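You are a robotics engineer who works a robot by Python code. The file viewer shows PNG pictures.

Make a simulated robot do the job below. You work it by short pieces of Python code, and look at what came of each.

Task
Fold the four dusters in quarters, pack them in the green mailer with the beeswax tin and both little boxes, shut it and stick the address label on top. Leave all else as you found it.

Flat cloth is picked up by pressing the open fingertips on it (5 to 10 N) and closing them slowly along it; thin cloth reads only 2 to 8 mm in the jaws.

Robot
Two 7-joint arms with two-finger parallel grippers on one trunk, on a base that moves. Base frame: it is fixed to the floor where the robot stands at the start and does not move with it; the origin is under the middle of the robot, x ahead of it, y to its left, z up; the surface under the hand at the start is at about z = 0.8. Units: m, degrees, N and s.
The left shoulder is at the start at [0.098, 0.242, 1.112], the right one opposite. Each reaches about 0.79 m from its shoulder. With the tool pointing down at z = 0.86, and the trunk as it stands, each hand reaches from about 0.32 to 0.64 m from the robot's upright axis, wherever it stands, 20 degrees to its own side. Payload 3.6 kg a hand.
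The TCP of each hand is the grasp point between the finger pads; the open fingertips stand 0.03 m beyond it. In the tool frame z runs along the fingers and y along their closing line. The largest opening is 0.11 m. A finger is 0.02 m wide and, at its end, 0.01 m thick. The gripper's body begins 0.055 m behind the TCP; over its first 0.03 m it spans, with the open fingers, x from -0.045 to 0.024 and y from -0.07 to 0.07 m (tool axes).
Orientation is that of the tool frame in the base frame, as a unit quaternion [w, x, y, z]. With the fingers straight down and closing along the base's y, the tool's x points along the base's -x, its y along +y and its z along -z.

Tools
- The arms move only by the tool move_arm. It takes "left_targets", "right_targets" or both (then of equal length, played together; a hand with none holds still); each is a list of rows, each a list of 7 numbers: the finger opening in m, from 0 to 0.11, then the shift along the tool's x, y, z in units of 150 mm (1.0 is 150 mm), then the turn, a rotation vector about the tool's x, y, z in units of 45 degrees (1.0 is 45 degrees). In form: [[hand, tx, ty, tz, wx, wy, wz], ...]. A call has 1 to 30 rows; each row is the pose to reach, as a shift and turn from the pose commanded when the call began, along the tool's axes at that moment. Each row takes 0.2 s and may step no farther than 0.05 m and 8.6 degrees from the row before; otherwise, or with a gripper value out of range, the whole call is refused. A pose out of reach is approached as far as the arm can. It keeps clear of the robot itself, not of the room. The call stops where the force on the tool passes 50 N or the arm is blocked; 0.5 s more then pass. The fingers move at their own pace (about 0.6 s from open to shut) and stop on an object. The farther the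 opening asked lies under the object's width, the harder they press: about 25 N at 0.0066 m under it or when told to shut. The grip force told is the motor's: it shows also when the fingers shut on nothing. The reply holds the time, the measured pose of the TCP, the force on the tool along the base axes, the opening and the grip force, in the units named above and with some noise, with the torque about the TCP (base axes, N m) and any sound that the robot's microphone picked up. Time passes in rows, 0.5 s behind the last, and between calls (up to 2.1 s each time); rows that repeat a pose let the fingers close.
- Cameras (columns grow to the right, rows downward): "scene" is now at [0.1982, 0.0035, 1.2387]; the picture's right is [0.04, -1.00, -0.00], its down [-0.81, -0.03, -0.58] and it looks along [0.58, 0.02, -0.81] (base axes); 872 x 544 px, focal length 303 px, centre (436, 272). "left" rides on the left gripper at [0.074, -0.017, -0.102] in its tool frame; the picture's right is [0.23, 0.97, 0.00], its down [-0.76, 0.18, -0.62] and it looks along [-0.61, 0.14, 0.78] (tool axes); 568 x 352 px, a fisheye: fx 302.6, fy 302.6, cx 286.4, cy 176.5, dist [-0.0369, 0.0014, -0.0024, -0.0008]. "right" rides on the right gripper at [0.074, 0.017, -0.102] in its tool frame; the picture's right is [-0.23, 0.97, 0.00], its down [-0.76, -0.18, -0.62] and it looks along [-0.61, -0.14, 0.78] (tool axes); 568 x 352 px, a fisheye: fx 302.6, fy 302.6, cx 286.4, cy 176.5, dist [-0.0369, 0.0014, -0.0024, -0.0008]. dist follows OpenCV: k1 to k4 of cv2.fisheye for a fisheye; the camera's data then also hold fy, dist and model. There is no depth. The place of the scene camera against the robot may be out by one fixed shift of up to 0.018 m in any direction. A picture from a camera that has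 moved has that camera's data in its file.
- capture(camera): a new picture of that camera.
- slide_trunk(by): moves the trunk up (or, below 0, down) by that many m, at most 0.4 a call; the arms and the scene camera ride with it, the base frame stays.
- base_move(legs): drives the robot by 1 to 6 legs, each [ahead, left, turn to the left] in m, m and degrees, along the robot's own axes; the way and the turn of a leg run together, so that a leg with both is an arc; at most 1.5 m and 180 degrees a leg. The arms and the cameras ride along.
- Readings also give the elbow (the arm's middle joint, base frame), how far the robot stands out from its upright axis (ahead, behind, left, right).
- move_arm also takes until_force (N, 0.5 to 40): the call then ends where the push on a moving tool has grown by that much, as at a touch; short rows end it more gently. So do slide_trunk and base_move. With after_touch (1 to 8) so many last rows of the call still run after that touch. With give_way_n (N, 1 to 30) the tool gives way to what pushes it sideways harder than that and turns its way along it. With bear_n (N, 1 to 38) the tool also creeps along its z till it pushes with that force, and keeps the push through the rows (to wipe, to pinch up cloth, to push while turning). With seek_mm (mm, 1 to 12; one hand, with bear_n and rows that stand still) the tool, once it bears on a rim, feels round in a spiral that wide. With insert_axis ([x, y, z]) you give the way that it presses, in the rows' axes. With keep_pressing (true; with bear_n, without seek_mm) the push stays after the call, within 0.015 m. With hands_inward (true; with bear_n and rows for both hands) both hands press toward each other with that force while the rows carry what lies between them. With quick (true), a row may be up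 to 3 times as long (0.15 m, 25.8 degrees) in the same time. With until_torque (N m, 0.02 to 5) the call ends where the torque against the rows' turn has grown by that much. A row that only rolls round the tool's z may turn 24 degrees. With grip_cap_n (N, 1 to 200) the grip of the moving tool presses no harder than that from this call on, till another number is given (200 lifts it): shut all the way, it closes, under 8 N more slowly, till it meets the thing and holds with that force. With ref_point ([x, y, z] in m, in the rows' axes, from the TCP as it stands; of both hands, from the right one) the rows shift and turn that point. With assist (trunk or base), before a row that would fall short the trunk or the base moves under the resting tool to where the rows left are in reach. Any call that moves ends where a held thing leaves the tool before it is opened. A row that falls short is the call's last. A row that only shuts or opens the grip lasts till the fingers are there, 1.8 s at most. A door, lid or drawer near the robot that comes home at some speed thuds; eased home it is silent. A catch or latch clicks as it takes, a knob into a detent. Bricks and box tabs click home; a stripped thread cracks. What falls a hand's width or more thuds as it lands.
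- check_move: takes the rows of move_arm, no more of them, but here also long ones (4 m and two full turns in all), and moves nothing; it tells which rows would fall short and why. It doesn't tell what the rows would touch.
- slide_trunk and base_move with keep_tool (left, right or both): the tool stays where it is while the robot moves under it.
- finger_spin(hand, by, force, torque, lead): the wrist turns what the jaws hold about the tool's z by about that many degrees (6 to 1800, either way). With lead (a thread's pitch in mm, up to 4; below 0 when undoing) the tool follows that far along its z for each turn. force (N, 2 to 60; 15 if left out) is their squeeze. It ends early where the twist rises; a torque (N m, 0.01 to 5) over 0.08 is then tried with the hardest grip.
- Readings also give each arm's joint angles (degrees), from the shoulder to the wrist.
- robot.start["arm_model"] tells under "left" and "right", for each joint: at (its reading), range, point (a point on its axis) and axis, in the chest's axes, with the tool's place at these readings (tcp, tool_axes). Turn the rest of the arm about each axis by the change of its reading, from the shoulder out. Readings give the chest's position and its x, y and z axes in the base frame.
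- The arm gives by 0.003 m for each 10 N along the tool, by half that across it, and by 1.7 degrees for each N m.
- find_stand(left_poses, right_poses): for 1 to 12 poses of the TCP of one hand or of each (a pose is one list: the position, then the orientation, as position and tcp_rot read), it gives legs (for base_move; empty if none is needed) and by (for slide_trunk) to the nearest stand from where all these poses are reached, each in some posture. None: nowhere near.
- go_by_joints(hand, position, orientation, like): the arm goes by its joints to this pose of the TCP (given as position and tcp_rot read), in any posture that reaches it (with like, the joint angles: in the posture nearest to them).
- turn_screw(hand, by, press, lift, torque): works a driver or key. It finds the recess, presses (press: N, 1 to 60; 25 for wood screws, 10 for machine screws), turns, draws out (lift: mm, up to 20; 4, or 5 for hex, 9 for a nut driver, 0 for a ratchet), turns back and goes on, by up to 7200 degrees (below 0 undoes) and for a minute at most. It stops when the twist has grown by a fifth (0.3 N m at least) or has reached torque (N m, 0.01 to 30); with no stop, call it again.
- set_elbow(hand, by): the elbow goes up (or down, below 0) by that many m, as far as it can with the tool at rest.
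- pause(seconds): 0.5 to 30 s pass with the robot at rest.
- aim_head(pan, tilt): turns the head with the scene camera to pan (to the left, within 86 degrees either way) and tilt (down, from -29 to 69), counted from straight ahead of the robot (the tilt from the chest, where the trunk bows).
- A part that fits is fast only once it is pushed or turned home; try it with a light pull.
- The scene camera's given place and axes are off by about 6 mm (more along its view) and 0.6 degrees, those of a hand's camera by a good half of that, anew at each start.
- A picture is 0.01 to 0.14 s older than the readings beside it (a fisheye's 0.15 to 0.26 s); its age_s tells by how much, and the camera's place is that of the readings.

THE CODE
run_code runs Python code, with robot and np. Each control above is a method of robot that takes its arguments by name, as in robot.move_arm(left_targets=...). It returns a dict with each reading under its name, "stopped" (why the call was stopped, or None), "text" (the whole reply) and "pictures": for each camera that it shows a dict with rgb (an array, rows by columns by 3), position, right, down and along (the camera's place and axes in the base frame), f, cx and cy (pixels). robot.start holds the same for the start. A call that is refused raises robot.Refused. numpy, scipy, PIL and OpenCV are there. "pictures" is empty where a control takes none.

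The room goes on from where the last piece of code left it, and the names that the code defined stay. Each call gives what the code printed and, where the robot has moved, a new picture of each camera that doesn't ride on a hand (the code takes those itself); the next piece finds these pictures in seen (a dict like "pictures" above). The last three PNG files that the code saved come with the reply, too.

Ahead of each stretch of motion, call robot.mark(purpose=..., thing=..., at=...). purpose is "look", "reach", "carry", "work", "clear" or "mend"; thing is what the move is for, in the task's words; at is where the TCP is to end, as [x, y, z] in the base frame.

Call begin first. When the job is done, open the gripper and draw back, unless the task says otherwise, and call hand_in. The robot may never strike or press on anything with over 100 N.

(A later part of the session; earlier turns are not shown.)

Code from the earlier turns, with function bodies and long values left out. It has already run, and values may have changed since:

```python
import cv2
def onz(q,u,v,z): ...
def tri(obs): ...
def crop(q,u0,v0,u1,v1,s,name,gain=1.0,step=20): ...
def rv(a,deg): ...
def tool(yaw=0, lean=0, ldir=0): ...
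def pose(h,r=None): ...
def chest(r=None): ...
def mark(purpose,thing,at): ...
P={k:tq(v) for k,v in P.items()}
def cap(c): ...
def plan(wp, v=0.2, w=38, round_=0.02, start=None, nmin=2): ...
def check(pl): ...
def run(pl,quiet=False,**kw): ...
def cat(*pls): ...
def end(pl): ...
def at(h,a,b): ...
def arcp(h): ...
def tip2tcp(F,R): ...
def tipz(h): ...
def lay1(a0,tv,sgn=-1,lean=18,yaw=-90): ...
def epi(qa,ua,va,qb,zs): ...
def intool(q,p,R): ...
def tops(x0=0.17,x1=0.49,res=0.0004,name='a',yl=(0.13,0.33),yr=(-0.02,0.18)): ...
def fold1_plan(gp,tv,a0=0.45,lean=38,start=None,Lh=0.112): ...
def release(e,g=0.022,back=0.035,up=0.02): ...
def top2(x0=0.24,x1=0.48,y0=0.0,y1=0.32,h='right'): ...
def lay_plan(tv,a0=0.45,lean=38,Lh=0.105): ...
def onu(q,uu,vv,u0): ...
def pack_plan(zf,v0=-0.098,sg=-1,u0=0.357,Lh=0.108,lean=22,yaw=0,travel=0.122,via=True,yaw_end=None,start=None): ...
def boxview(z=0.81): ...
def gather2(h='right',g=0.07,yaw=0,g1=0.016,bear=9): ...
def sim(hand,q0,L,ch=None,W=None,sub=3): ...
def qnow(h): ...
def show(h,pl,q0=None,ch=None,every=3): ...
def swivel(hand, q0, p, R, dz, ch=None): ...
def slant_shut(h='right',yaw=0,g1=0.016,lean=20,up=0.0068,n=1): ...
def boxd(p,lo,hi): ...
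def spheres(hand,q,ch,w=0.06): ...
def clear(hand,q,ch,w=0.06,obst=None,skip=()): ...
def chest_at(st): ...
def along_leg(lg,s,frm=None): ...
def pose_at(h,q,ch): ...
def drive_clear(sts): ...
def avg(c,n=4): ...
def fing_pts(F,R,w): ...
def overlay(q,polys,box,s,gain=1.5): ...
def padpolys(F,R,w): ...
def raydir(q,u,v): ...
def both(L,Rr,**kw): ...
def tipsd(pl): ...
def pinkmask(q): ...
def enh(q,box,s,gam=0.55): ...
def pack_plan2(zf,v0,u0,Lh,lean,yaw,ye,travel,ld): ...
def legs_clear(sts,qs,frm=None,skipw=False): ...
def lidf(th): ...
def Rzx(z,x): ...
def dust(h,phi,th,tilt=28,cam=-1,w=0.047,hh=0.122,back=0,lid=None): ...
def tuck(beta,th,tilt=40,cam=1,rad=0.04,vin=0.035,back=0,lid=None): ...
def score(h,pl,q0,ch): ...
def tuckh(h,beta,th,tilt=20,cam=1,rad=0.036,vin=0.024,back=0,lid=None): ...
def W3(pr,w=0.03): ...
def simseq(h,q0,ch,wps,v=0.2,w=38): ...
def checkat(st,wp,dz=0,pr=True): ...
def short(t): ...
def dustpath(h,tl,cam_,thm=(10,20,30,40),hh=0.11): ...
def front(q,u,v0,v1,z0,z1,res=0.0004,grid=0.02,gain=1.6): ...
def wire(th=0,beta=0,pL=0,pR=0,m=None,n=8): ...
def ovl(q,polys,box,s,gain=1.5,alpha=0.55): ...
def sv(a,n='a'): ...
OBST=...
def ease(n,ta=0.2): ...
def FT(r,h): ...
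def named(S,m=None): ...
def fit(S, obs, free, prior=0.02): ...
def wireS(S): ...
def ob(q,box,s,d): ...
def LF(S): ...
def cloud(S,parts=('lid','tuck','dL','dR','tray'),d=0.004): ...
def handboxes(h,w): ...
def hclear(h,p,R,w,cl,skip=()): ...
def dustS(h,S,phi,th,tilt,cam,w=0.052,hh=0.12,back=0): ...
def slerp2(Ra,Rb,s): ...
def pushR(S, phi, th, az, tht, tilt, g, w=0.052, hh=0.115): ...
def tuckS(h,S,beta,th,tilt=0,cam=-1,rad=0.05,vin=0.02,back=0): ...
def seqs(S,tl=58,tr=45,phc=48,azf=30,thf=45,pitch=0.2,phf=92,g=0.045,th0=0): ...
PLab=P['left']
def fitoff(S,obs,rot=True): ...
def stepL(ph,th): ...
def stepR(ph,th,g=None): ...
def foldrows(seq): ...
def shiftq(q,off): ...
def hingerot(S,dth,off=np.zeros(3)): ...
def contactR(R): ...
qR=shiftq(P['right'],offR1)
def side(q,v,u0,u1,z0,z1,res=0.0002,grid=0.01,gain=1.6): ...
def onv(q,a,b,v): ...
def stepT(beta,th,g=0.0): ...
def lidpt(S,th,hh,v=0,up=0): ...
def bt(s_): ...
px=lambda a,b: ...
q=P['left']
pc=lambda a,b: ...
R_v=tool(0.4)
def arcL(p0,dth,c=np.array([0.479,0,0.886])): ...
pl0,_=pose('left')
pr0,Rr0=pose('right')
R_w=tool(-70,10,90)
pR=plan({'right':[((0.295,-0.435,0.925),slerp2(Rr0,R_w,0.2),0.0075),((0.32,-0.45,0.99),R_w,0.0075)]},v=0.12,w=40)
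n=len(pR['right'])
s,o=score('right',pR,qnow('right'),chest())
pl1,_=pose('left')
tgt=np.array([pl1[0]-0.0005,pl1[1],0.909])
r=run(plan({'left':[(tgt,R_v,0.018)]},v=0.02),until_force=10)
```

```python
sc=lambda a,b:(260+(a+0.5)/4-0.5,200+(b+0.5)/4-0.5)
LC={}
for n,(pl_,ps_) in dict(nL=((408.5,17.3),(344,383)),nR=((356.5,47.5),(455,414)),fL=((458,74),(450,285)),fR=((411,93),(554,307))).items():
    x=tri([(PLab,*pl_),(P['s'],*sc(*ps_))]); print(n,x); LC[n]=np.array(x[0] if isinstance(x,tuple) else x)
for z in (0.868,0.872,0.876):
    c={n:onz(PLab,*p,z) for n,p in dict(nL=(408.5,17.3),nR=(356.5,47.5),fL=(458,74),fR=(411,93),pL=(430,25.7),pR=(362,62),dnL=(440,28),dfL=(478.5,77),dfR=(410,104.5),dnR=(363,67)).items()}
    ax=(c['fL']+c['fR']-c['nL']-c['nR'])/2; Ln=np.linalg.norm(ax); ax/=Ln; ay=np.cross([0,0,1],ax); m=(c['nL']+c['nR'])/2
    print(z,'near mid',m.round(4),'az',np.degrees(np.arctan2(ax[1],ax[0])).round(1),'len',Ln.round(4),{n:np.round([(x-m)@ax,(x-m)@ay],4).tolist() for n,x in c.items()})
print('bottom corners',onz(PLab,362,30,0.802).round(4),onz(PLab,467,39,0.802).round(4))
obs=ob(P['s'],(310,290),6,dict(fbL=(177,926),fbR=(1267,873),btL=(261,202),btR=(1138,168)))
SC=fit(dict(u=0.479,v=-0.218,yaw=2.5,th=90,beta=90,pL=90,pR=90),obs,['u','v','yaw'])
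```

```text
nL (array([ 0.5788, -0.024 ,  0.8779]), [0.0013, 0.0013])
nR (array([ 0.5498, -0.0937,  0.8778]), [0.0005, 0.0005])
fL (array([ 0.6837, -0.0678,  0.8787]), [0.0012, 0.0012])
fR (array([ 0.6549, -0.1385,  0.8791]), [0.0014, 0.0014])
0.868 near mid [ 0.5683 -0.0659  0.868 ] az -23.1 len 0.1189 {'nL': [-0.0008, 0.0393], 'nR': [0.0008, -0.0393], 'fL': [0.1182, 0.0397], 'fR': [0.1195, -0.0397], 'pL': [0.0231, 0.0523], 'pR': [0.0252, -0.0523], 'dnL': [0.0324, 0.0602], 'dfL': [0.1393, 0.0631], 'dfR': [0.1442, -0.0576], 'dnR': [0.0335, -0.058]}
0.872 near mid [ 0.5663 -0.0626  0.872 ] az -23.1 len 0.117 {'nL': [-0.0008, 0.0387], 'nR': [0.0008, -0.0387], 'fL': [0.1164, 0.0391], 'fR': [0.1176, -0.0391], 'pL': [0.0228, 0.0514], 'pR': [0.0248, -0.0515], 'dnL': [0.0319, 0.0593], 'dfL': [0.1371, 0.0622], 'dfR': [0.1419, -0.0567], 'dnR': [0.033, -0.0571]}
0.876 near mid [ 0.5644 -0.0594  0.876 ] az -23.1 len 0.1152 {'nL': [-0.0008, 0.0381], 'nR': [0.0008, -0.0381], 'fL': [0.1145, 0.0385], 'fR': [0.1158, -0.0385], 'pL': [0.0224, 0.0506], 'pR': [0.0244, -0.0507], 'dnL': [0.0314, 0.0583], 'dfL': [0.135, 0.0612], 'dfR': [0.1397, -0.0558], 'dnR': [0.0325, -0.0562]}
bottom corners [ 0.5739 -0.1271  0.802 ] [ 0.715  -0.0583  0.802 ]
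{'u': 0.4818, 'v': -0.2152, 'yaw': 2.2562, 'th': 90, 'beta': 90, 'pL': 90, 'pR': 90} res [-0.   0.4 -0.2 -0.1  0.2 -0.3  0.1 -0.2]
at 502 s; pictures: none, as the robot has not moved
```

```python
def htool(az,pitch,cam=1):
    a,p=np.radians(az),np.radians(pitch); z=np.array([np.cos(a)*np.cos(p),np.sin(a)*np.cos(p),-np.sin(p)]); x=cam*np.array([-np.sin(a),np.cos(a),0]); return Rzx(z,x)
LAB=dict(m=np.array([0.564,-0.059,0.877]),az=-23.1)
lax=rv([0,0,1],LAB['az'])@[1,0,0]; lay=np.cross([0,0,1],lax)
R_l=htool(-31,3); F_l=LAB['m']+lax*0.0155+lay*0.009; g_l=tip2tcp(F_l,R_l); pre_l=g_l-R_l[:,2]*0.04
SC['u']=0.480; clC=cloud(SC,('lid','tray'))
p0,_=pose('left')
R_put=htool(-31+23.1+2.3,7); g_putL=tip2tcp((0.343,-0.209,0.897),R_put)
cands={'a':[(p0+[0,0.004,0.035],R_v,0.02),((0.36,-0.10,0.985),tool(-35,25,15),0.024),((0.43,-0.01,0.955),tool(-80,60,5),0.024),((0.49,0.0,0.90),htool(-20,12),0.024),(pre_l,R_l,0.024)],
       'b':[(p0+[0,0.004,0.035],R_v,0.02),((0.37,-0.11,0.985),slerp2(R_v,R_l,0.3),0.024),((0.46,-0.02,0.945),slerp2(R_v,R_l,0.72),0.024),(pre_l,R_l,0.024)]}
for k,wp in cands.items():
    pl=plan({'left':wp},v=0.18,w=40); print(k,[hclear('left',*x,clC)[0] for x in pl['left']])
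    pl2=plan({'left':[(g_l,R_l,0),(g_l-lax*0.04+[0,0,0.05],R_l,0),((0.42,-0.08,0.98),htool(-20,5),0),(g_putL+[0,0,0.03],R_put,0),(g_putL,R_put,0)]},start=end(pl))
    o=show('left',cat(pl,pl2),every=3); check(pl); check(cat(pl,pl2))
```

```text
a [0.008, 0.0301, 0.0386, 0.0439, 0.0493, 0.0547, 0.0592, 0.0578, 0.0532, 0.0491, 0.0485, 0.048, 0.0508, 0.0453, 0.0397, 0.0421, 0.0457, 0.0427, 0.0418, 0.0373, 0.0357]
0 [ 0.322 -0.218  0.924] el [0.21 0.05 1.16] wr [ 0.32 -0.22  1.11] q [ 106   10 -100   85  125  -97  103] err 0.0 margin 33 j 2
3 [ 0.337 -0.169  0.963] el [0.2  0.08 1.18] wr [ 0.31 -0.18  1.15] q [ 111   18  -99   94  120 -103   94] err 0.0 margin 40 j 2
6 [ 0.359 -0.106  0.982] el [0.18 0.14 1.18] wr [ 0.28 -0.13  1.16] q [ 110   29  -97  105  106 -104   76] err 0.0 margin 38 j 4
9 [ 0.387 -0.065  0.973] el [0.17 0.17 1.15] wr [ 0.27 -0.09  1.12] q [ 106   35  -99  111   84 -102   60] err 0.0 margin 32 j 4
12 [ 0.417 -0.026  0.96 ] el [0.15 0.21 1.13] wr [ 0.27 -0.05  1.07] q [ 102   43 -102  114   56  -89   40] err 0.0 margin 29 j 4
15 [ 0.455 -0.006  0.932] el [0.12 0.23 1.11] wr [0.28 0.01 1.  ] q [  96   49 -108  108   19  -60   28] err 0.0 margin 36 j 4
18 [ 0.5   -0.007  0.894] el [0.11 0.22 1.04] wr [0.33 0.07 0.92] q [ 79  47 -96  86 -42 -26  46] err 0.0 margin 51 j 3
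21 [ 0.532 -0.027  0.881] el [0.13 0.19 1.02] wr [0.37 0.07 0.89] q [ 75  38 -92  67 -94 -25  93] err 0.0 margin 55 j 3
24 [ 0.505 -0.035  0.935] el [0.12 0.22 1.04] wr [0.34 0.06 0.95] q [ 77  46 -88  86 -58 -21  54] err 0.0 margin 58 j 4
27 [ 0.417 -0.086  0.975] el [0.12 0.23 1.07] wr [ 0.24 -0.02  0.99] q [ 85  48 -98 116  -8 -59  29] err 0.0 margin 28 j 4
30 [ 0.347 -0.166  0.946] el [0.14 0.15 0.99] wr [ 0.16 -0.13  0.97] q [ 71  31 -93 122   4 -97  31] err 0.0 margin 22 j 4
33 [ 0.313 -0.206  0.901] el [0.13 0.1  0.94] wr [ 0.13 -0.19  0.92] q [  61   21  -94  116    1 -109   34] err 0.0 margin 28 j 4
check: 21 rows every row is in reach
check: 34 rows every row is in reach
b [0.0081, 0.0302, 0.0387, 0.0441, 0.0498, 0.0555, 0.059, 0.0558, 0.0502, 0.045, 0.0402, 0.0391, 0.0388, 0.0331, 0.0232, 0.0265, 0.032, 0.0281, 0.0339, 0.0357]
0 [ 0.322 -0.218  0.924] el [0.21 0.05 1.16] wr [ 0.32 -0.22  1.11] q [ 106   10 -100   85  125  -97  103] err 0.0 margin 33 j 2
3 [ 0.342 -0.171  0.964] el [0.2  0.08 1.18] wr [ 0.3  -0.19  1.15] q [ 111   17 -100   94  118 -102   97] err 0.0 margin 40 j 2
6 [ 0.371 -0.112  0.982] el [0.19 0.13 1.18] wr [ 0.28 -0.14  1.15] q [ 111   27 -100  106   98 -102   84] err 0.0 margin 37 j 4
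9 [ 0.407 -0.073  0.969] el [0.17 0.18 1.15] wr [ 0.27 -0.09  1.1 ] q [ 105   36 -101  112   69  -92   66] err 0.0 margin 32 j 4
12 [ 0.444 -0.037  0.952] el [0.14 0.22 1.12] wr [ 0.28 -0.02  1.04] q [ 100   45 -106  111   35  -69   48] err 0.0 margin 33 j 4
15 [ 0.481 -0.02   0.923] el [0.13 0.23 1.09] wr [0.3  0.03 0.97] q [  92   47 -107   99   -6  -43   45] err 0.0 margin 39 j 3
18 [ 0.518 -0.021  0.885] el [0.13 0.2  1.03] wr [0.35 0.07 0.9 ] q [ 78  41 -97  74 -77 -27  82] err 0.0 margin 50 j 3
21 [ 0.545 -0.036  0.888] el [0.15 0.17 1.03] wr [0.38 0.06 0.9 ] q [  80   35 -100   64  -88  -28   95] err 0.0 margin 47 j 3
24 [ 0.475 -0.05   0.951] el [0.12 0.23 1.07] wr [0.31 0.03 0.96] q [  87   48 -102   97  -34  -36   45] err 0.0 margin 44 j 3
27 [ 0.393 -0.112  0.968] el [0.13 0.21 1.06] wr [ 0.21 -0.06  0.99] q [  86   43 -102  120   -2  -74   33] err 0.0 margin 24 j 4
30 [ 0.325 -0.192  0.934] el [0.15 0.12 0.98] wr [ 0.14 -0.17  0.96] q [  69   24  -95  120    8 -109   36] err 0.0 margin 23 j 4
32 [ 0.313 -0.206  0.901] el [0.14 0.1  0.95] wr [ 0.13 -0.19  0.92] q [  65   21  -97  116    4 -112   39] err 0.0 margin 28 j 4
check: 20 rows every row is in reach
check: 33 rows every row is in reach
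at 502 s; pictures: scene
```

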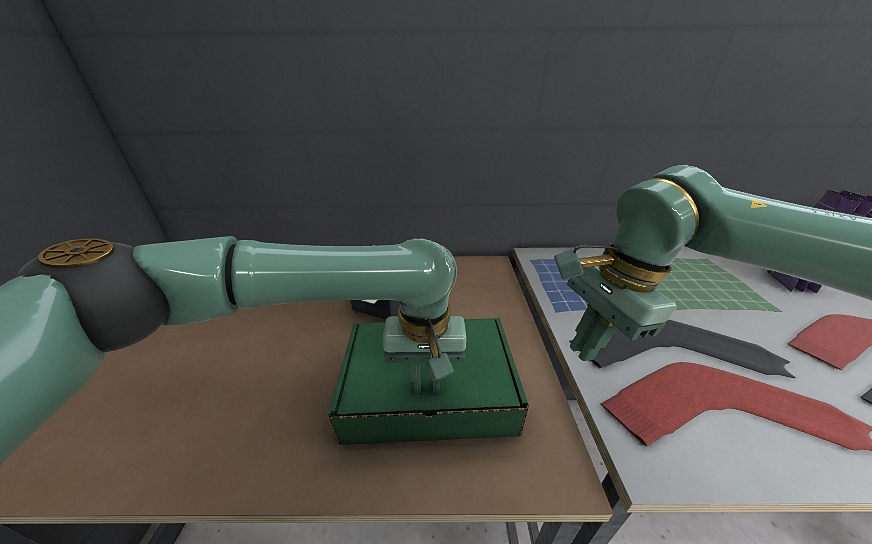

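```python
pl=plan({'left':cands['a']},v=0.18,w=40)
s,o=score('left',pl,qnow('left'),chest()); print(min(clear('left',x[0],chest(),0.024,{k:OBST[k] for k in ('table',)}) for x in o))
mark('reach','address label',g_l)
r=run(pl)
P['left']=avg('left',5); P['s']=avg('scene',3); crop(P['s'],280,240,580,460,5,'a',1.6)
lab=[LAB['m']+lay*0.038,LAB['m']+lay*0.038+lax*0.115,LAB['m']-lay*0.038+lax*0.115,LAB['m']-lay*0.038]
sv(ovl(P['left'],[(lab,(255,0,0))]+padpolys(F_l,R_l,0.024),(0,0,568,352),3,1.2,0.6),'b')
```

```text
(0.01, 'table', 'body')
t 507.3 stopped None stand [-0.187 -0.228  0.4  ] chest z 1.1386 out [0.74, 0.31, 0.49, 0.53]
  L [ 0.5229 -0.0206  0.8794] z [ 0.85 -0.52 -0.05] x [0.52 0.86 0.  ] w 0.0231 g 0.1 F [-3.4 -0.7 -0.5] el [0.12 0.19 1.01] q [ 71  40 -86  70 -98 -22  92]
  R [ 0.3209 -0.4496  0.9896] z [-0.    0.17 -0.99] x [-0.34  0.92  0.16] w 0.0081 g 0.0 F [ 0.2  0.2 -0.2] el [ 0.12 -0.69  1.16] q [ 107   51  -90  103 -112  103  -90]
  >> left joints allow a turn about the tool's z of: [300.0, -80.0]
  >> stops so far: 1, the hardest at 60 N
at 507 s; pictures: scene, a.png, b.png
```

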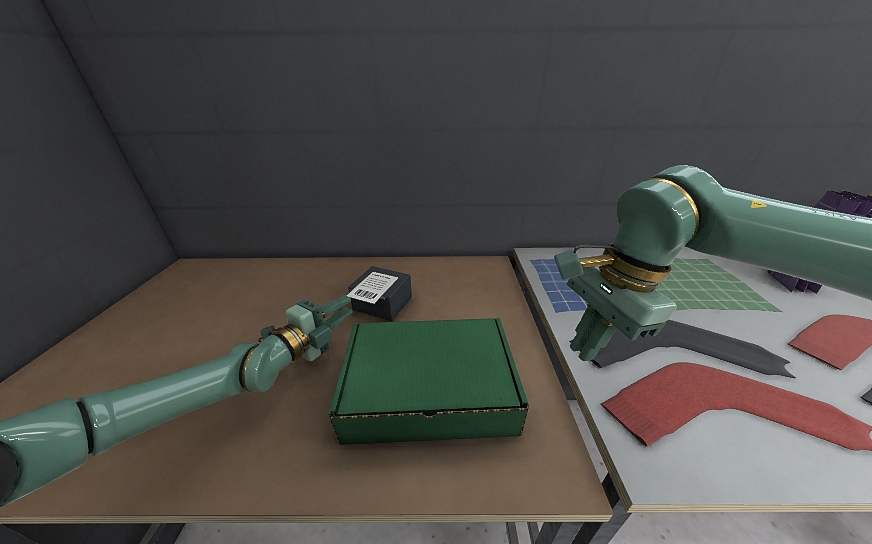

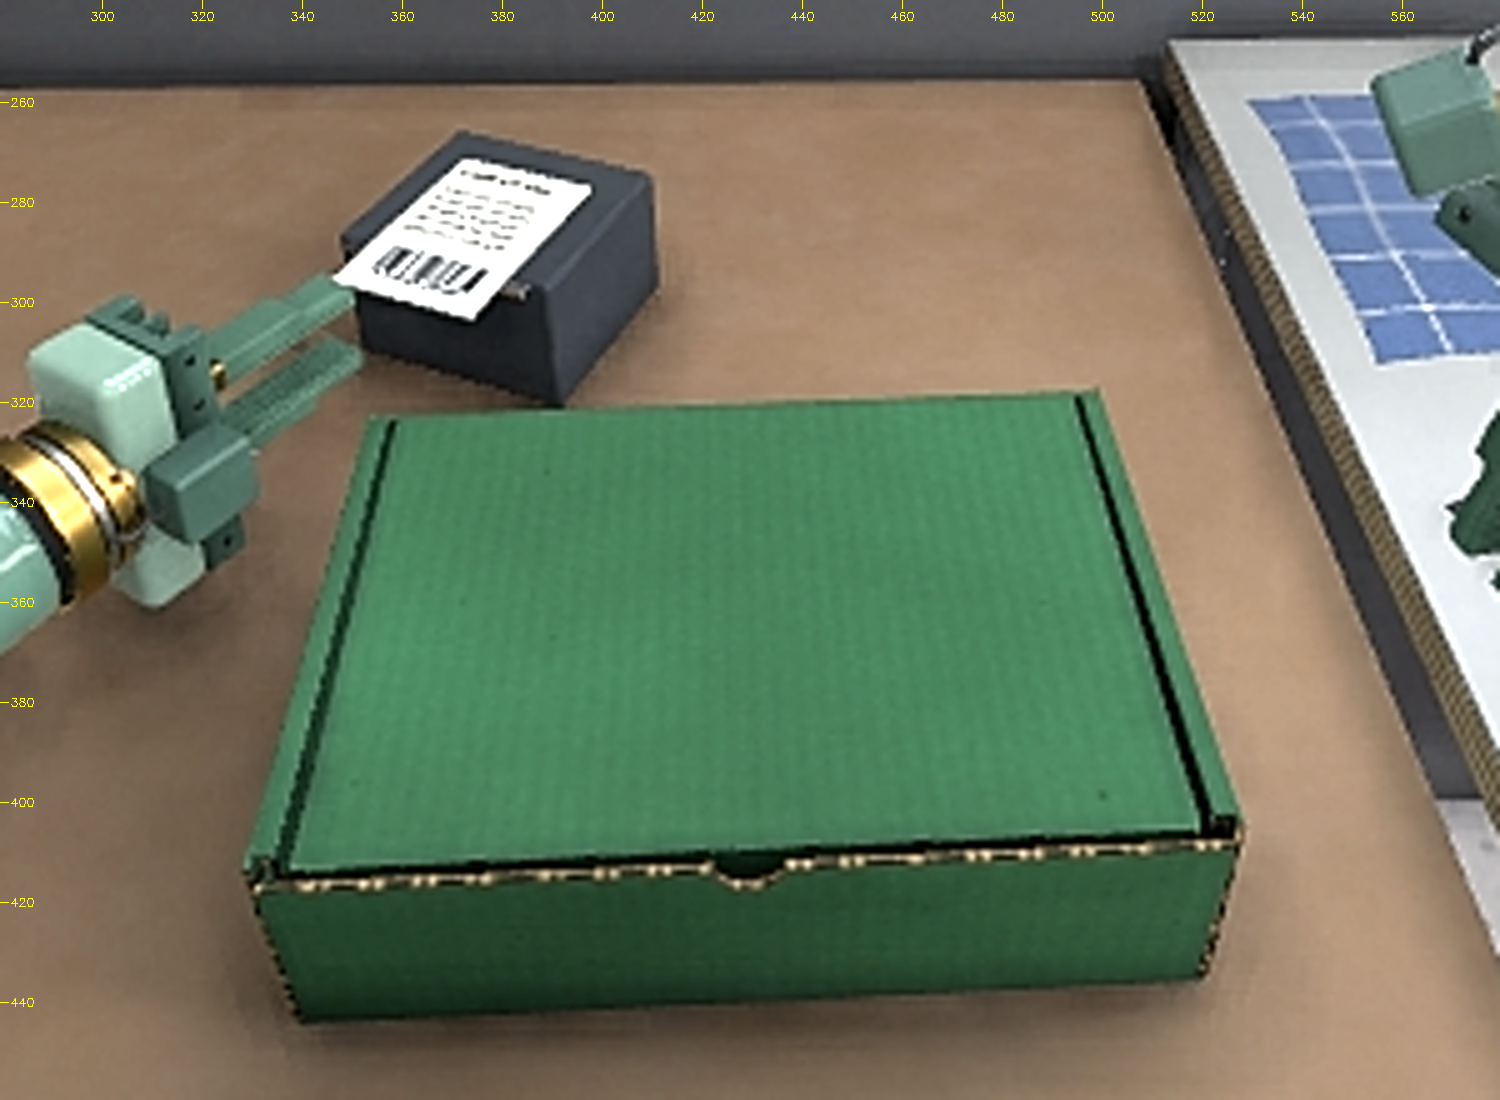

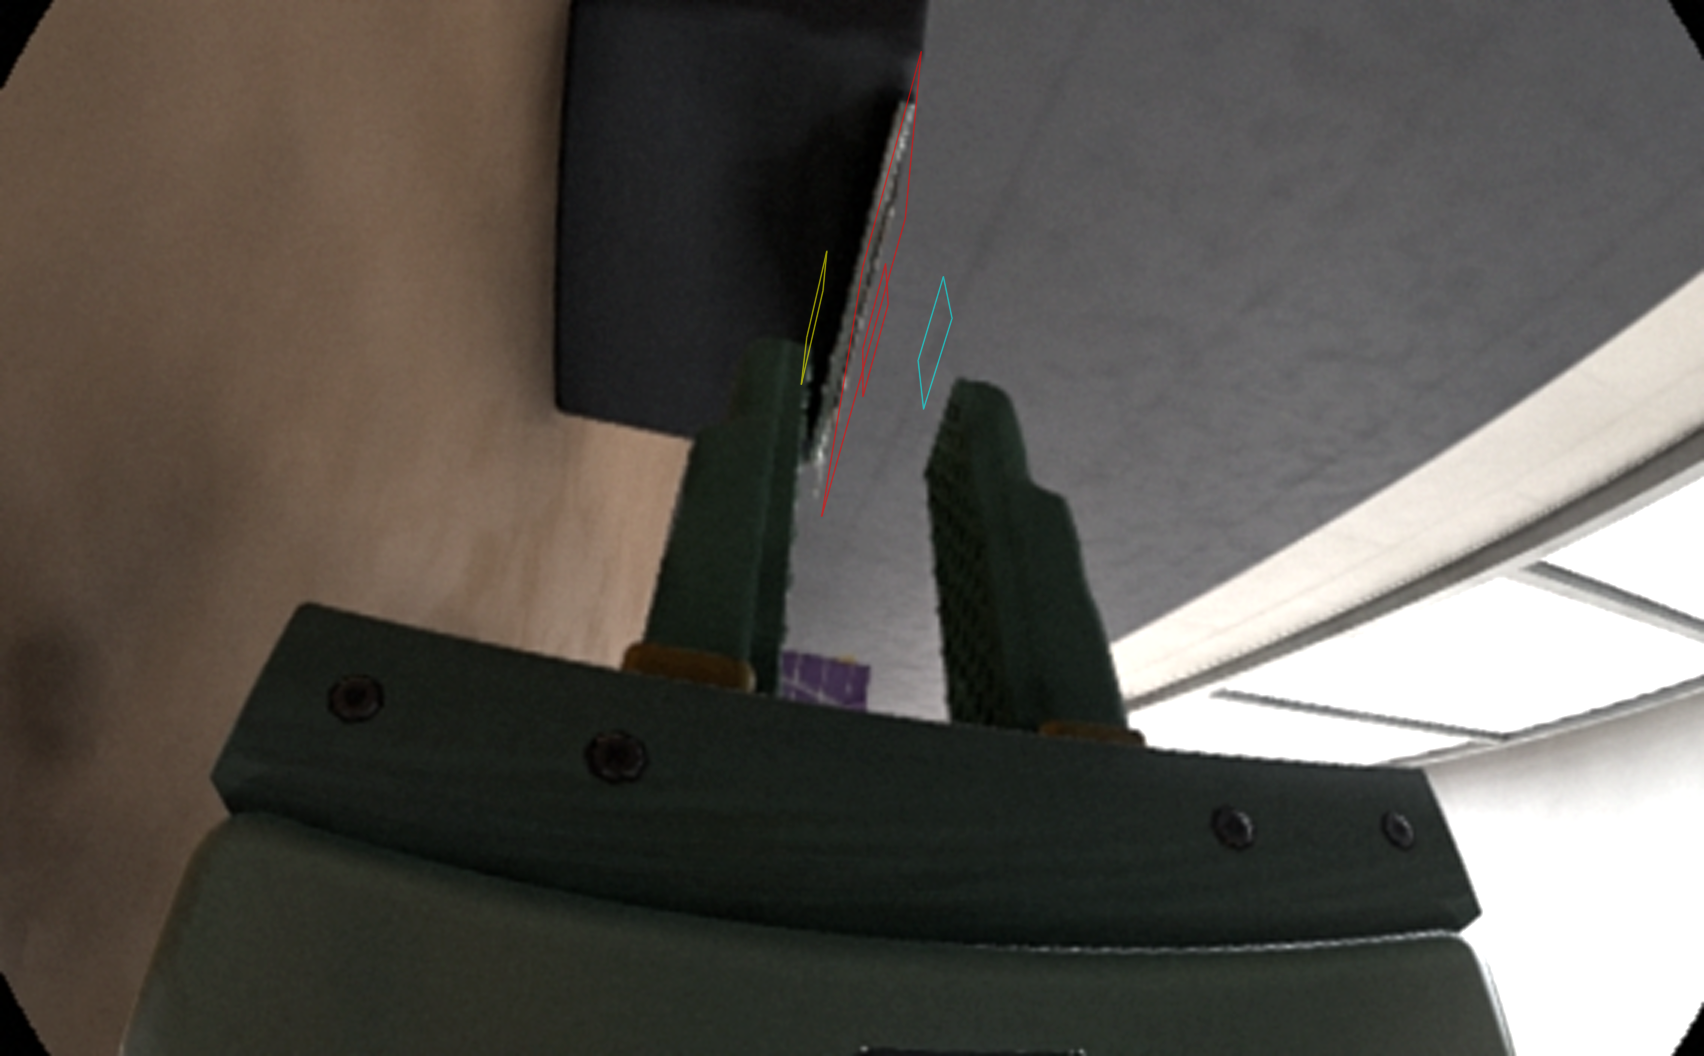

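```python
q=P['left']=avg('left',10)
crop(q,250,0,330,180,8,'a',2.2)
pl_=[LAB['m']+lax*0.023+lay*0.051,LAB['m']+lax*0.023-lay*0.051]
sv(ovl(q,[([x-[0,0,0.002] for x in lab],(255,0,0)),([x-[0,0,0.003] for x in pl_],(0,255,0))],(250,0,330,180),8,2.2,0.5),'b')
```

```text
at 507 s; pictures: a.png, b.png
```

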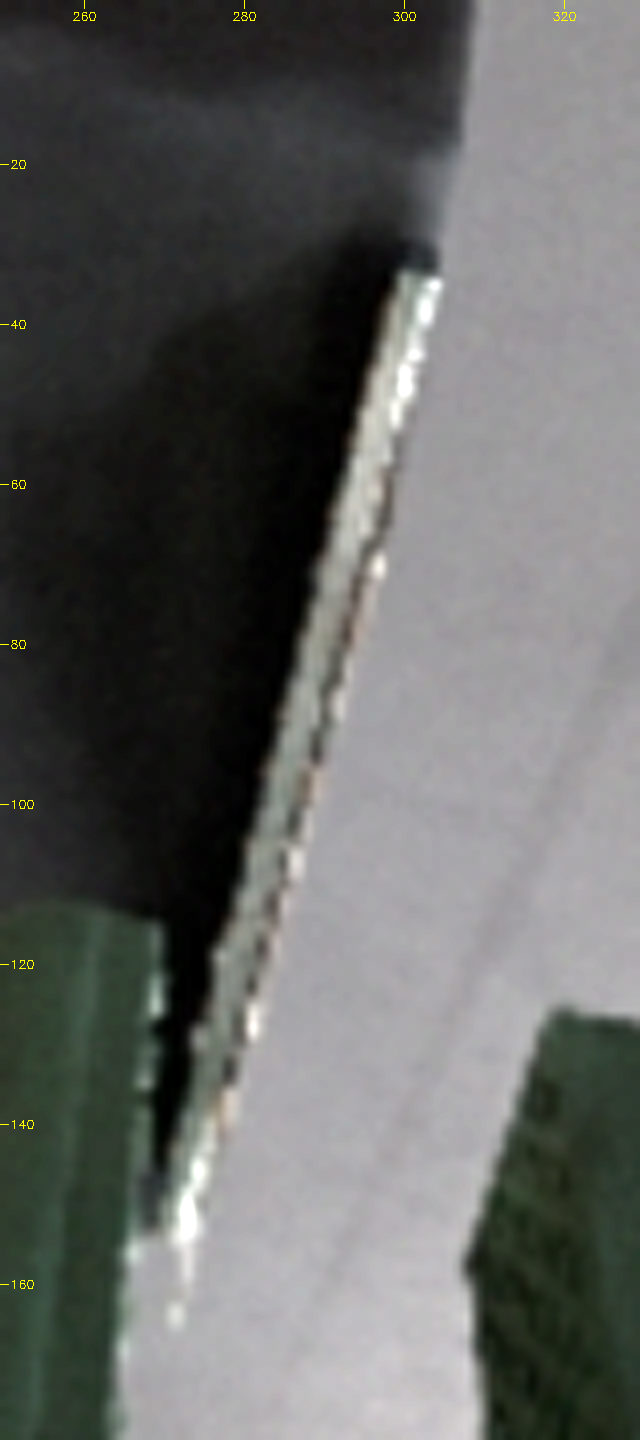

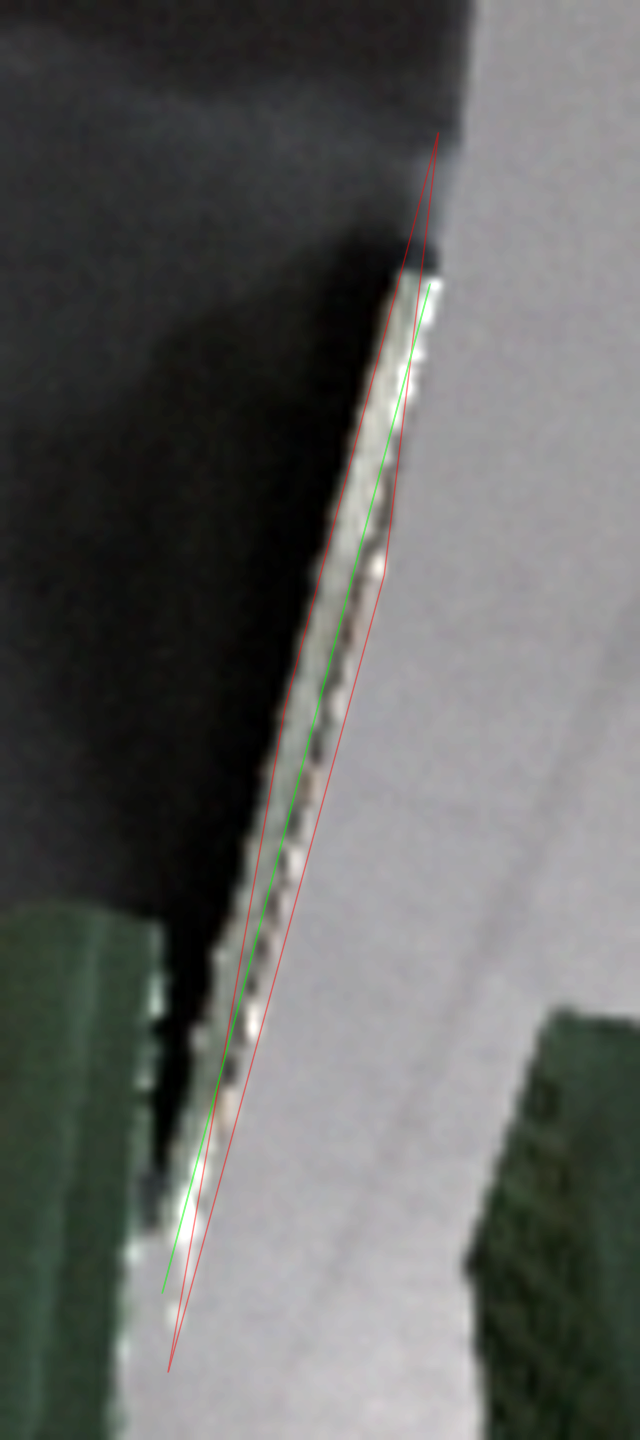

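```python
print(tri([(PLab,356.5,47.5),(q,271.3,166)]), tri([(PLab,430,25.7),(q,302,33)]), tri([(PLab,362,62),(q,270,153)]))
LAB['m']=np.array([0.5658,-0.0595,0.875])
F_l=LAB['m']+lax*0.0165+lay*0.009; g_l=tip2tcp(F_l,R_l)-[0,0,0.0004]
mark('reach','address label',g_l)
r=run(plan({'left':[(g_l,R_l,0.016)]},v=0.07),quiet=True); print(r['stopped'],FT(r,'left')); FL0=FT(r,'left')
if not r['stopped']:
    r=run({'left':[(g_l,R_l,0.0)]},grip_cap_n=200); print(FT(r,'left'))
P['left']=avg('left',5); P['s']=avg('scene',4); crop(P['s'],300,250,430,360,10,'a',1.4); crop(P['left'],200,0,380,220,6,'b',2.0)
```

```text
(array([ 0.5519, -0.0953,  0.8749]), [0.0014, 0.0014]) (array([ 0.6072, -0.0227,  0.8732]), [0.0009, 0.0009]) (array([ 0.5706, -0.1178,  0.873 ]), [0.0023, 0.0023])
None (array([-3.53, -0.34, -1.1 ]), array([-0.076, -0.155,  0.29 ]))
t 509.2 stopped None stand [-0.187 -0.228  0.4  ] chest z 1.1386 out [0.78, 0.31, 0.44, 0.53]
  L [ 0.5589 -0.0427  0.8778] z [ 0.86 -0.51 -0.04] x [ 0.51  0.86 -0.  ] w 0.0003 g 24.4 F [-2.3 -0.6  2.3] el [0.15 0.15 1.01] q [  75   31  -91   57 -103  -25  104]
  R [ 0.3209 -0.4498  0.9895] z [-0.    0.17 -0.98] x [-0.34  0.92  0.16] w 0.0081 g 0.0 F [-0.1 -0.1 -0.1] el [ 0.12 -0.69  1.16] q [ 107   51  -90  103 -112  103  -90]
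  >> left joints allow a turn about the tool's z of: [300.0, -70.0]
  >> stops so far: 1, the hardest at 60 N
(array([-2.35, -0.57,  2.3 ]), array([-0.168, -0.295,  0.31 ]))
at 509 s; pictures: scene, a.png, b.png
```

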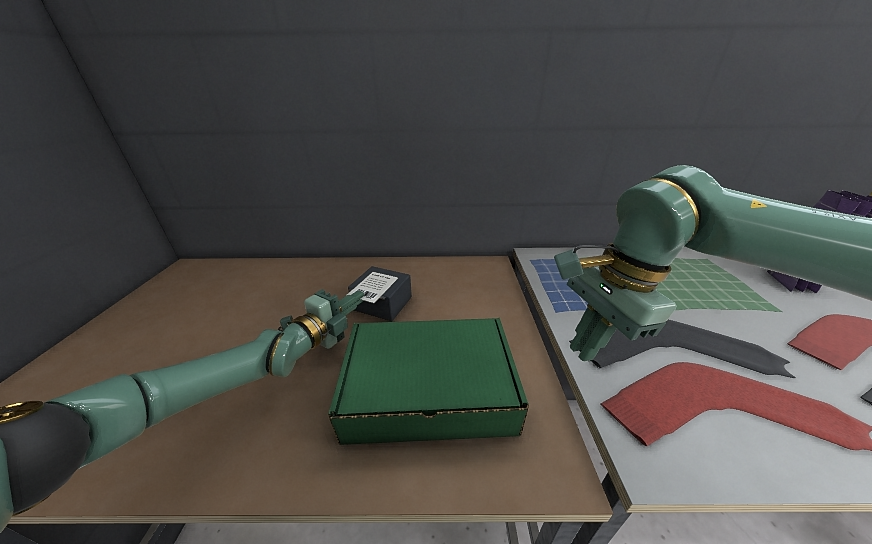

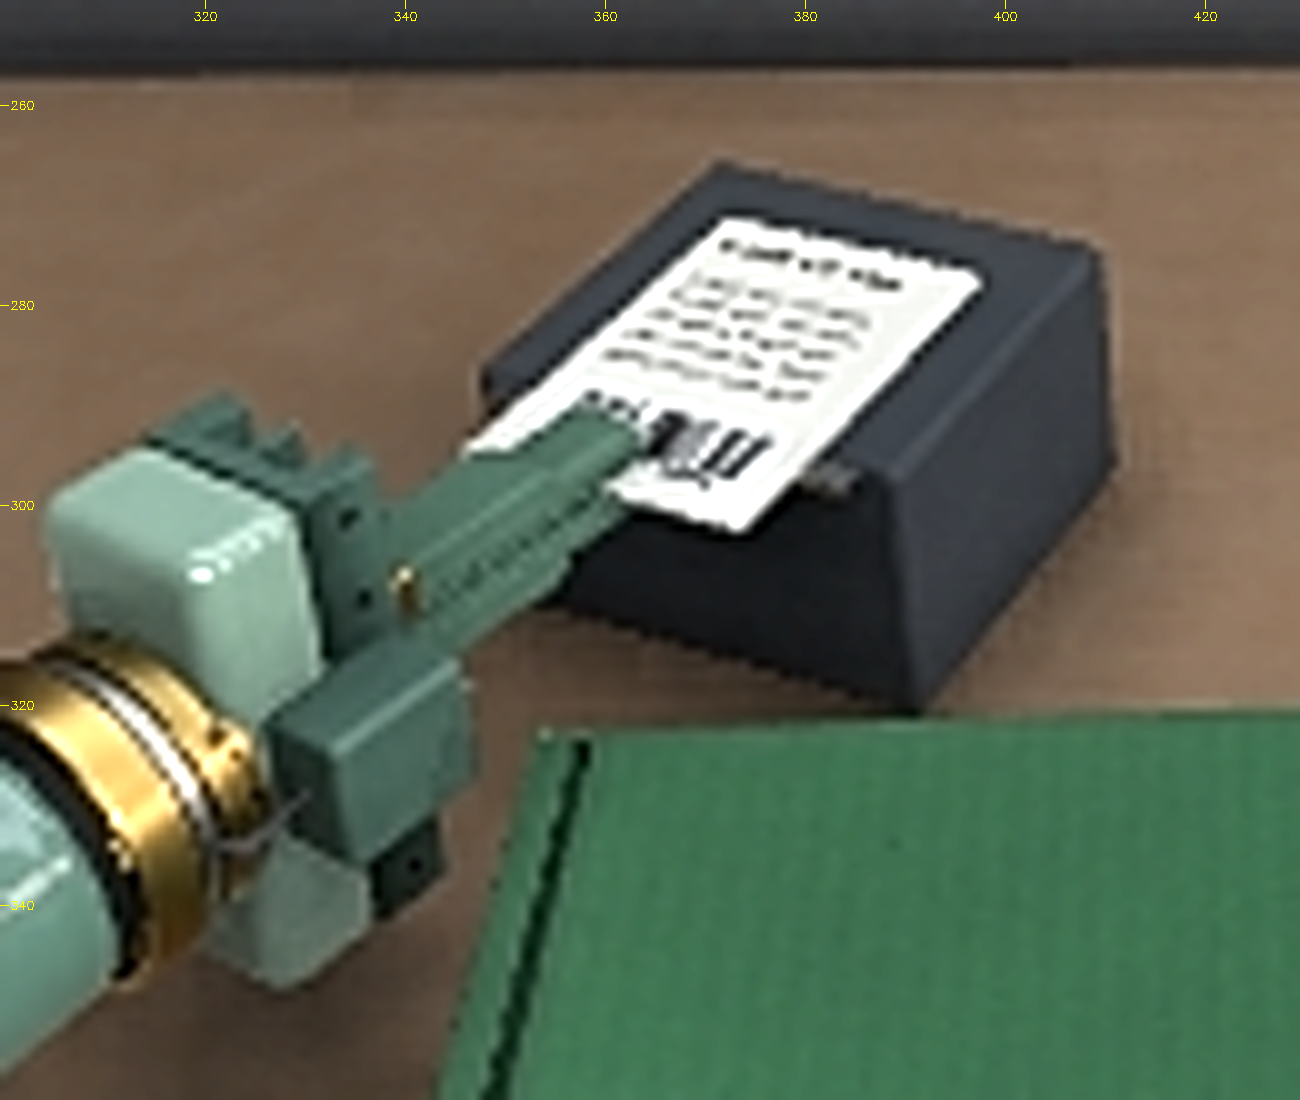

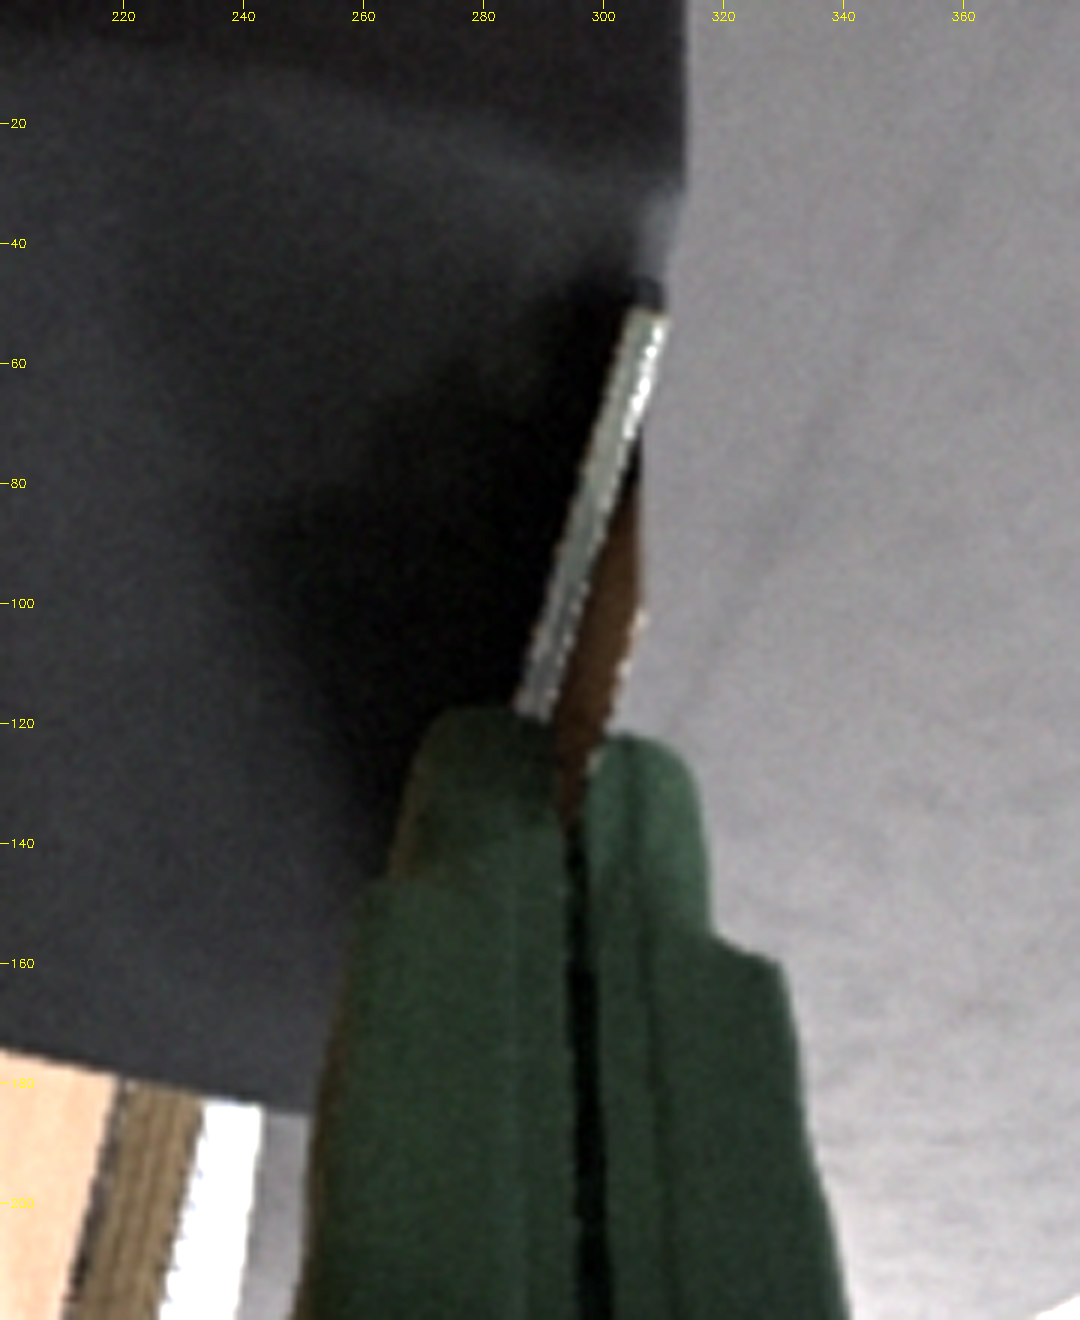

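```python
lift1=g_l-lax*0.012+[0,0,0.02]
mark('carry','address label',g_putL)
r=run(plan({'left':[(lift1,R_l,0.0)]},v=0.025),until_force=12); print(FT(r,'left'))
P['left']=avg('left',3); P['s']=avg('scene',4); crop(P['s'],300,240,430,350,10,'a',1.4); crop(P['left'],200,0,380,220,6,'b',2.0)
```

```text
t 510.9 stopped None stand [-0.187 -0.228  0.4  ] chest z 1.1385 out [0.77, 0.31, 0.46, 0.53]
  L [ 0.5481 -0.037   0.8945] z [ 0.85 -0.52 -0.05] x [ 0.52  0.86 -0.  ] w 0.0003 g 24.3 F [-0.1  0.  -0.2] el [0.14 0.17 1.02] q [  75   35  -88   64 -100  -21   97]
  R [ 0.321  -0.4497  0.9895] z [-0.    0.17 -0.98] x [-0.34  0.92  0.16] w 0.0081 g 0.1 F [-0.1 -0.1 -0.3] el [ 0.12 -0.69  1.16] q [ 107   51  -90  103 -112  103  -90]
  >> left joints allow a turn about the tool's z of: [300.0, -70.0]
  >> stops so far: 1, the hardest at 60 N
(array([-0.1 ,  0.03, -0.2 ]), array([-0.018, -0.026,  0.   ]))
at 511 s; pictures: scene, a.png, b.png
```

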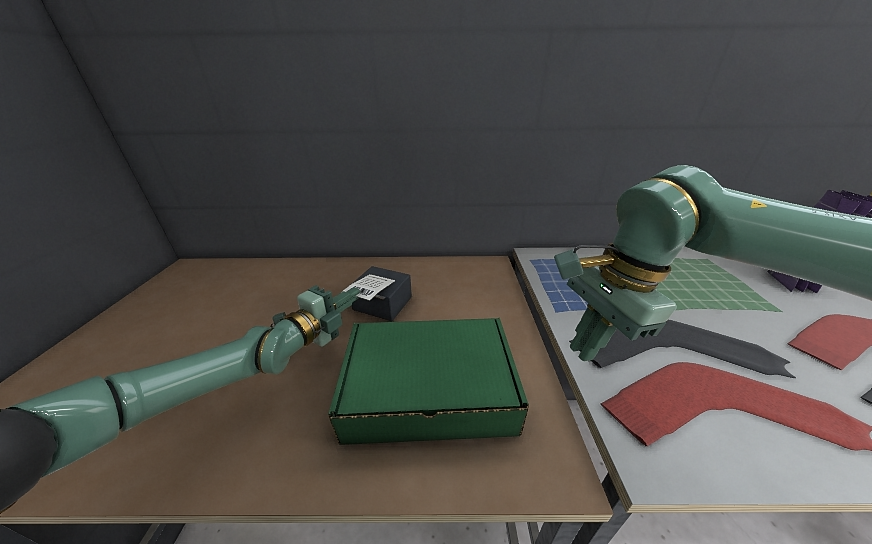

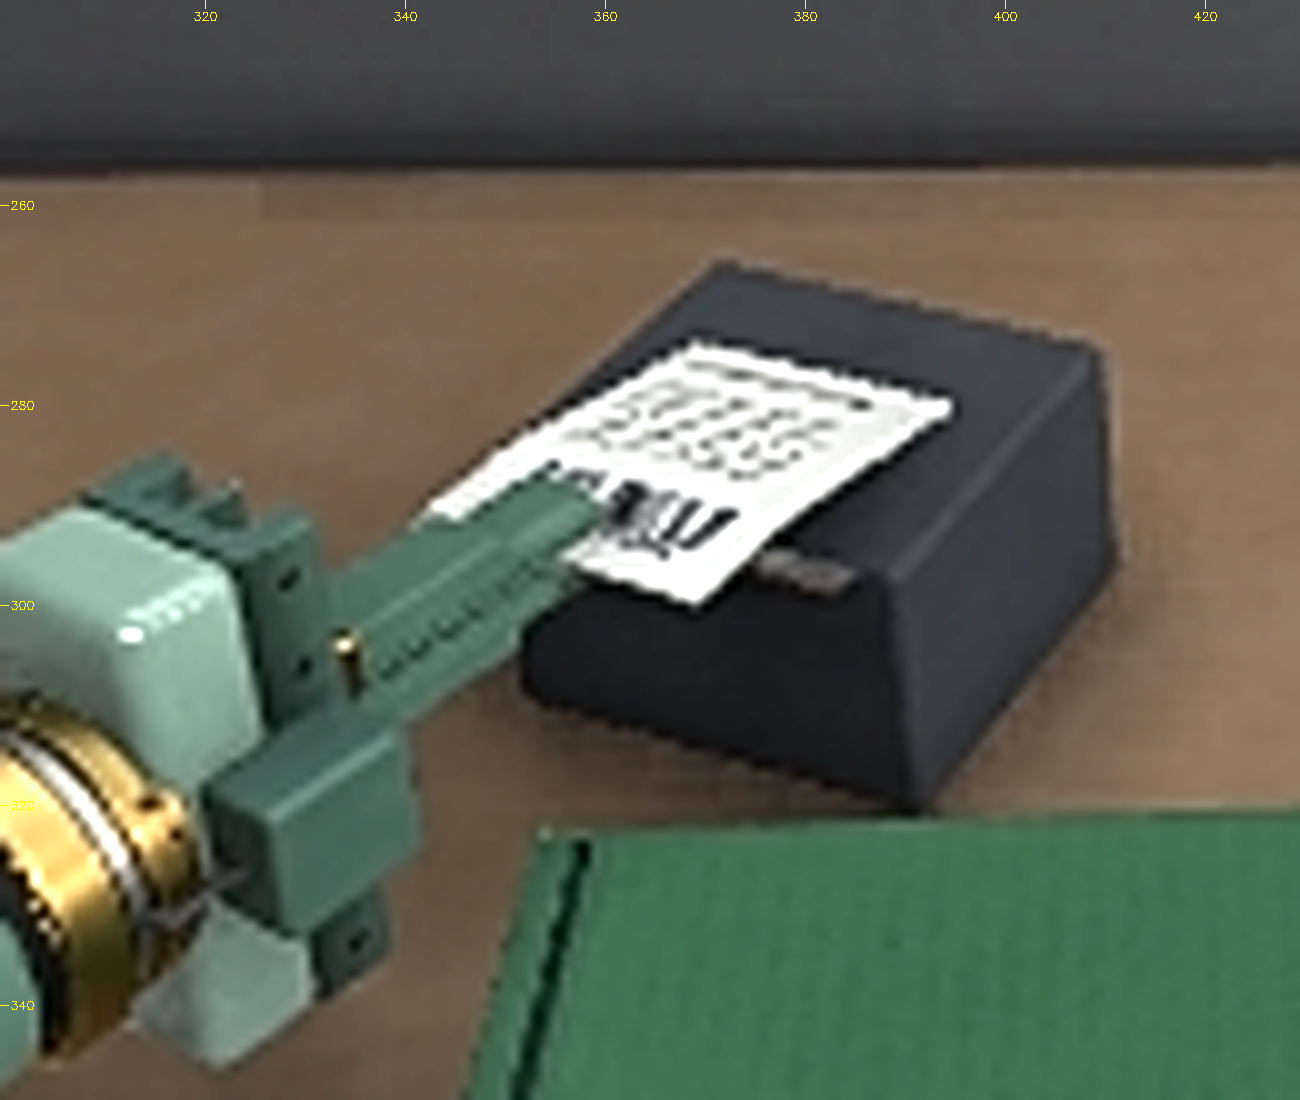

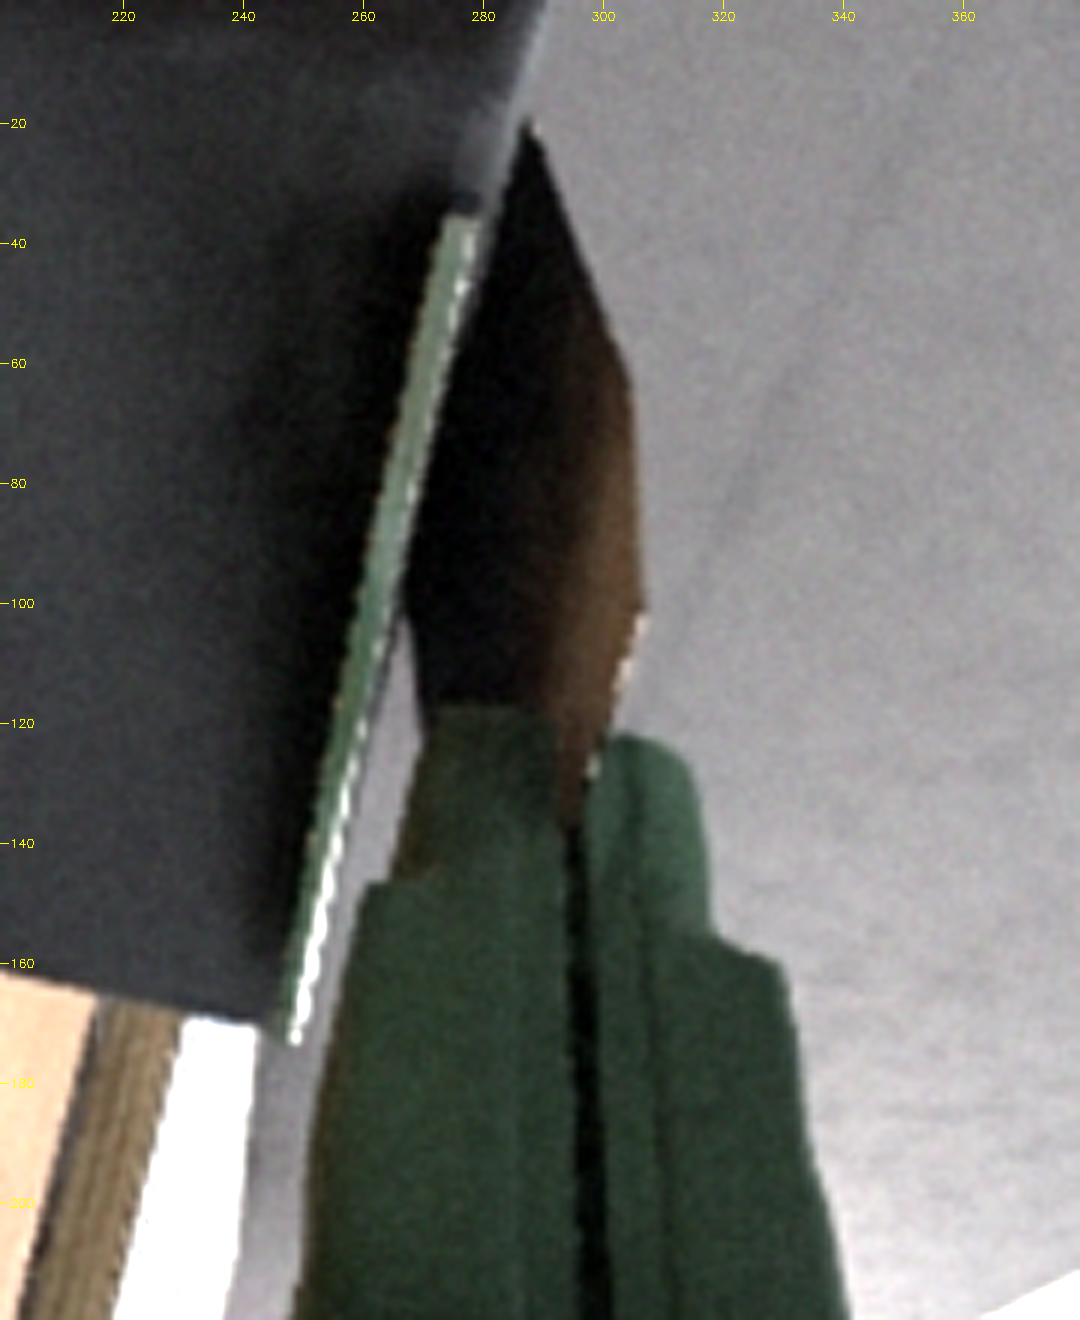

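```python
R_h=htool(-5.6,3); hov=tip2tcp((0.3416,-0.2116,0.97),R_h)
pl=plan({'left':[(lift1-lax*0.02+[0,0,0.055],R_l,0),((0.43,-0.075,0.985),htool(-20,3),0),(hov,R_h,0)]},v=0.15,w=35,round_=0.025)
print([hclear('left',*x,clC)[0] for x in pl['left']])
if check(pl):
    mark('carry','address label',g_putL)
    r=run(pl); print(FT(r,'left'))
    P['left']=avg('left',4); P['s']=avg('scene',4); P['right']=avg('right',2)
    crop(P['s'],300,270,580,480,5,'a',1.4); crop(P['left'],60,0,420,240,4,'b',1.6)
```

```text
[0.0205, 0.0328, 0.0394, 0.0311, 0.0247, 0.0258, 0.0305, 0.0312, 0.0295, 0.0274, 0.0253, 0.0232, 0.0287, 0.0333]
check: 14 rows every row is in reach
t 514.0 stopped None stand [-0.187 -0.228  0.4  ] chest z 1.1396 out [0.57, 0.31, 0.38, 0.53]
  L [ 0.3113 -0.2097  0.9716] z [ 0.99 -0.09 -0.06] x [0.09 1.   0.01] w 0.0003 g 24.6 F [ 0.3  0.4 -0.4] el [0.14 0.09 0.95] q [  62   20  -86  123    4 -114   27]
  R [ 0.3209 -0.4496  0.9895] z [-0.    0.17 -0.98] x [-0.34  0.92  0.16] w 0.0081 g 0.0 F [-0.1  0.4 -0.1] el [ 0.12 -0.69  1.16] q [ 107   51  -90  103 -112  103  -90]
  >> left joints allow a turn about the tool's z of: [280.0, -210.0]
  >> stops so far: 1, the hardest at 60 N
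(array([ 0.33,  0.43, -0.4 ]), array([-0.001, -0.041, -0.06 ]))
at 514 s; pictures: scene, a.png, b.png
```

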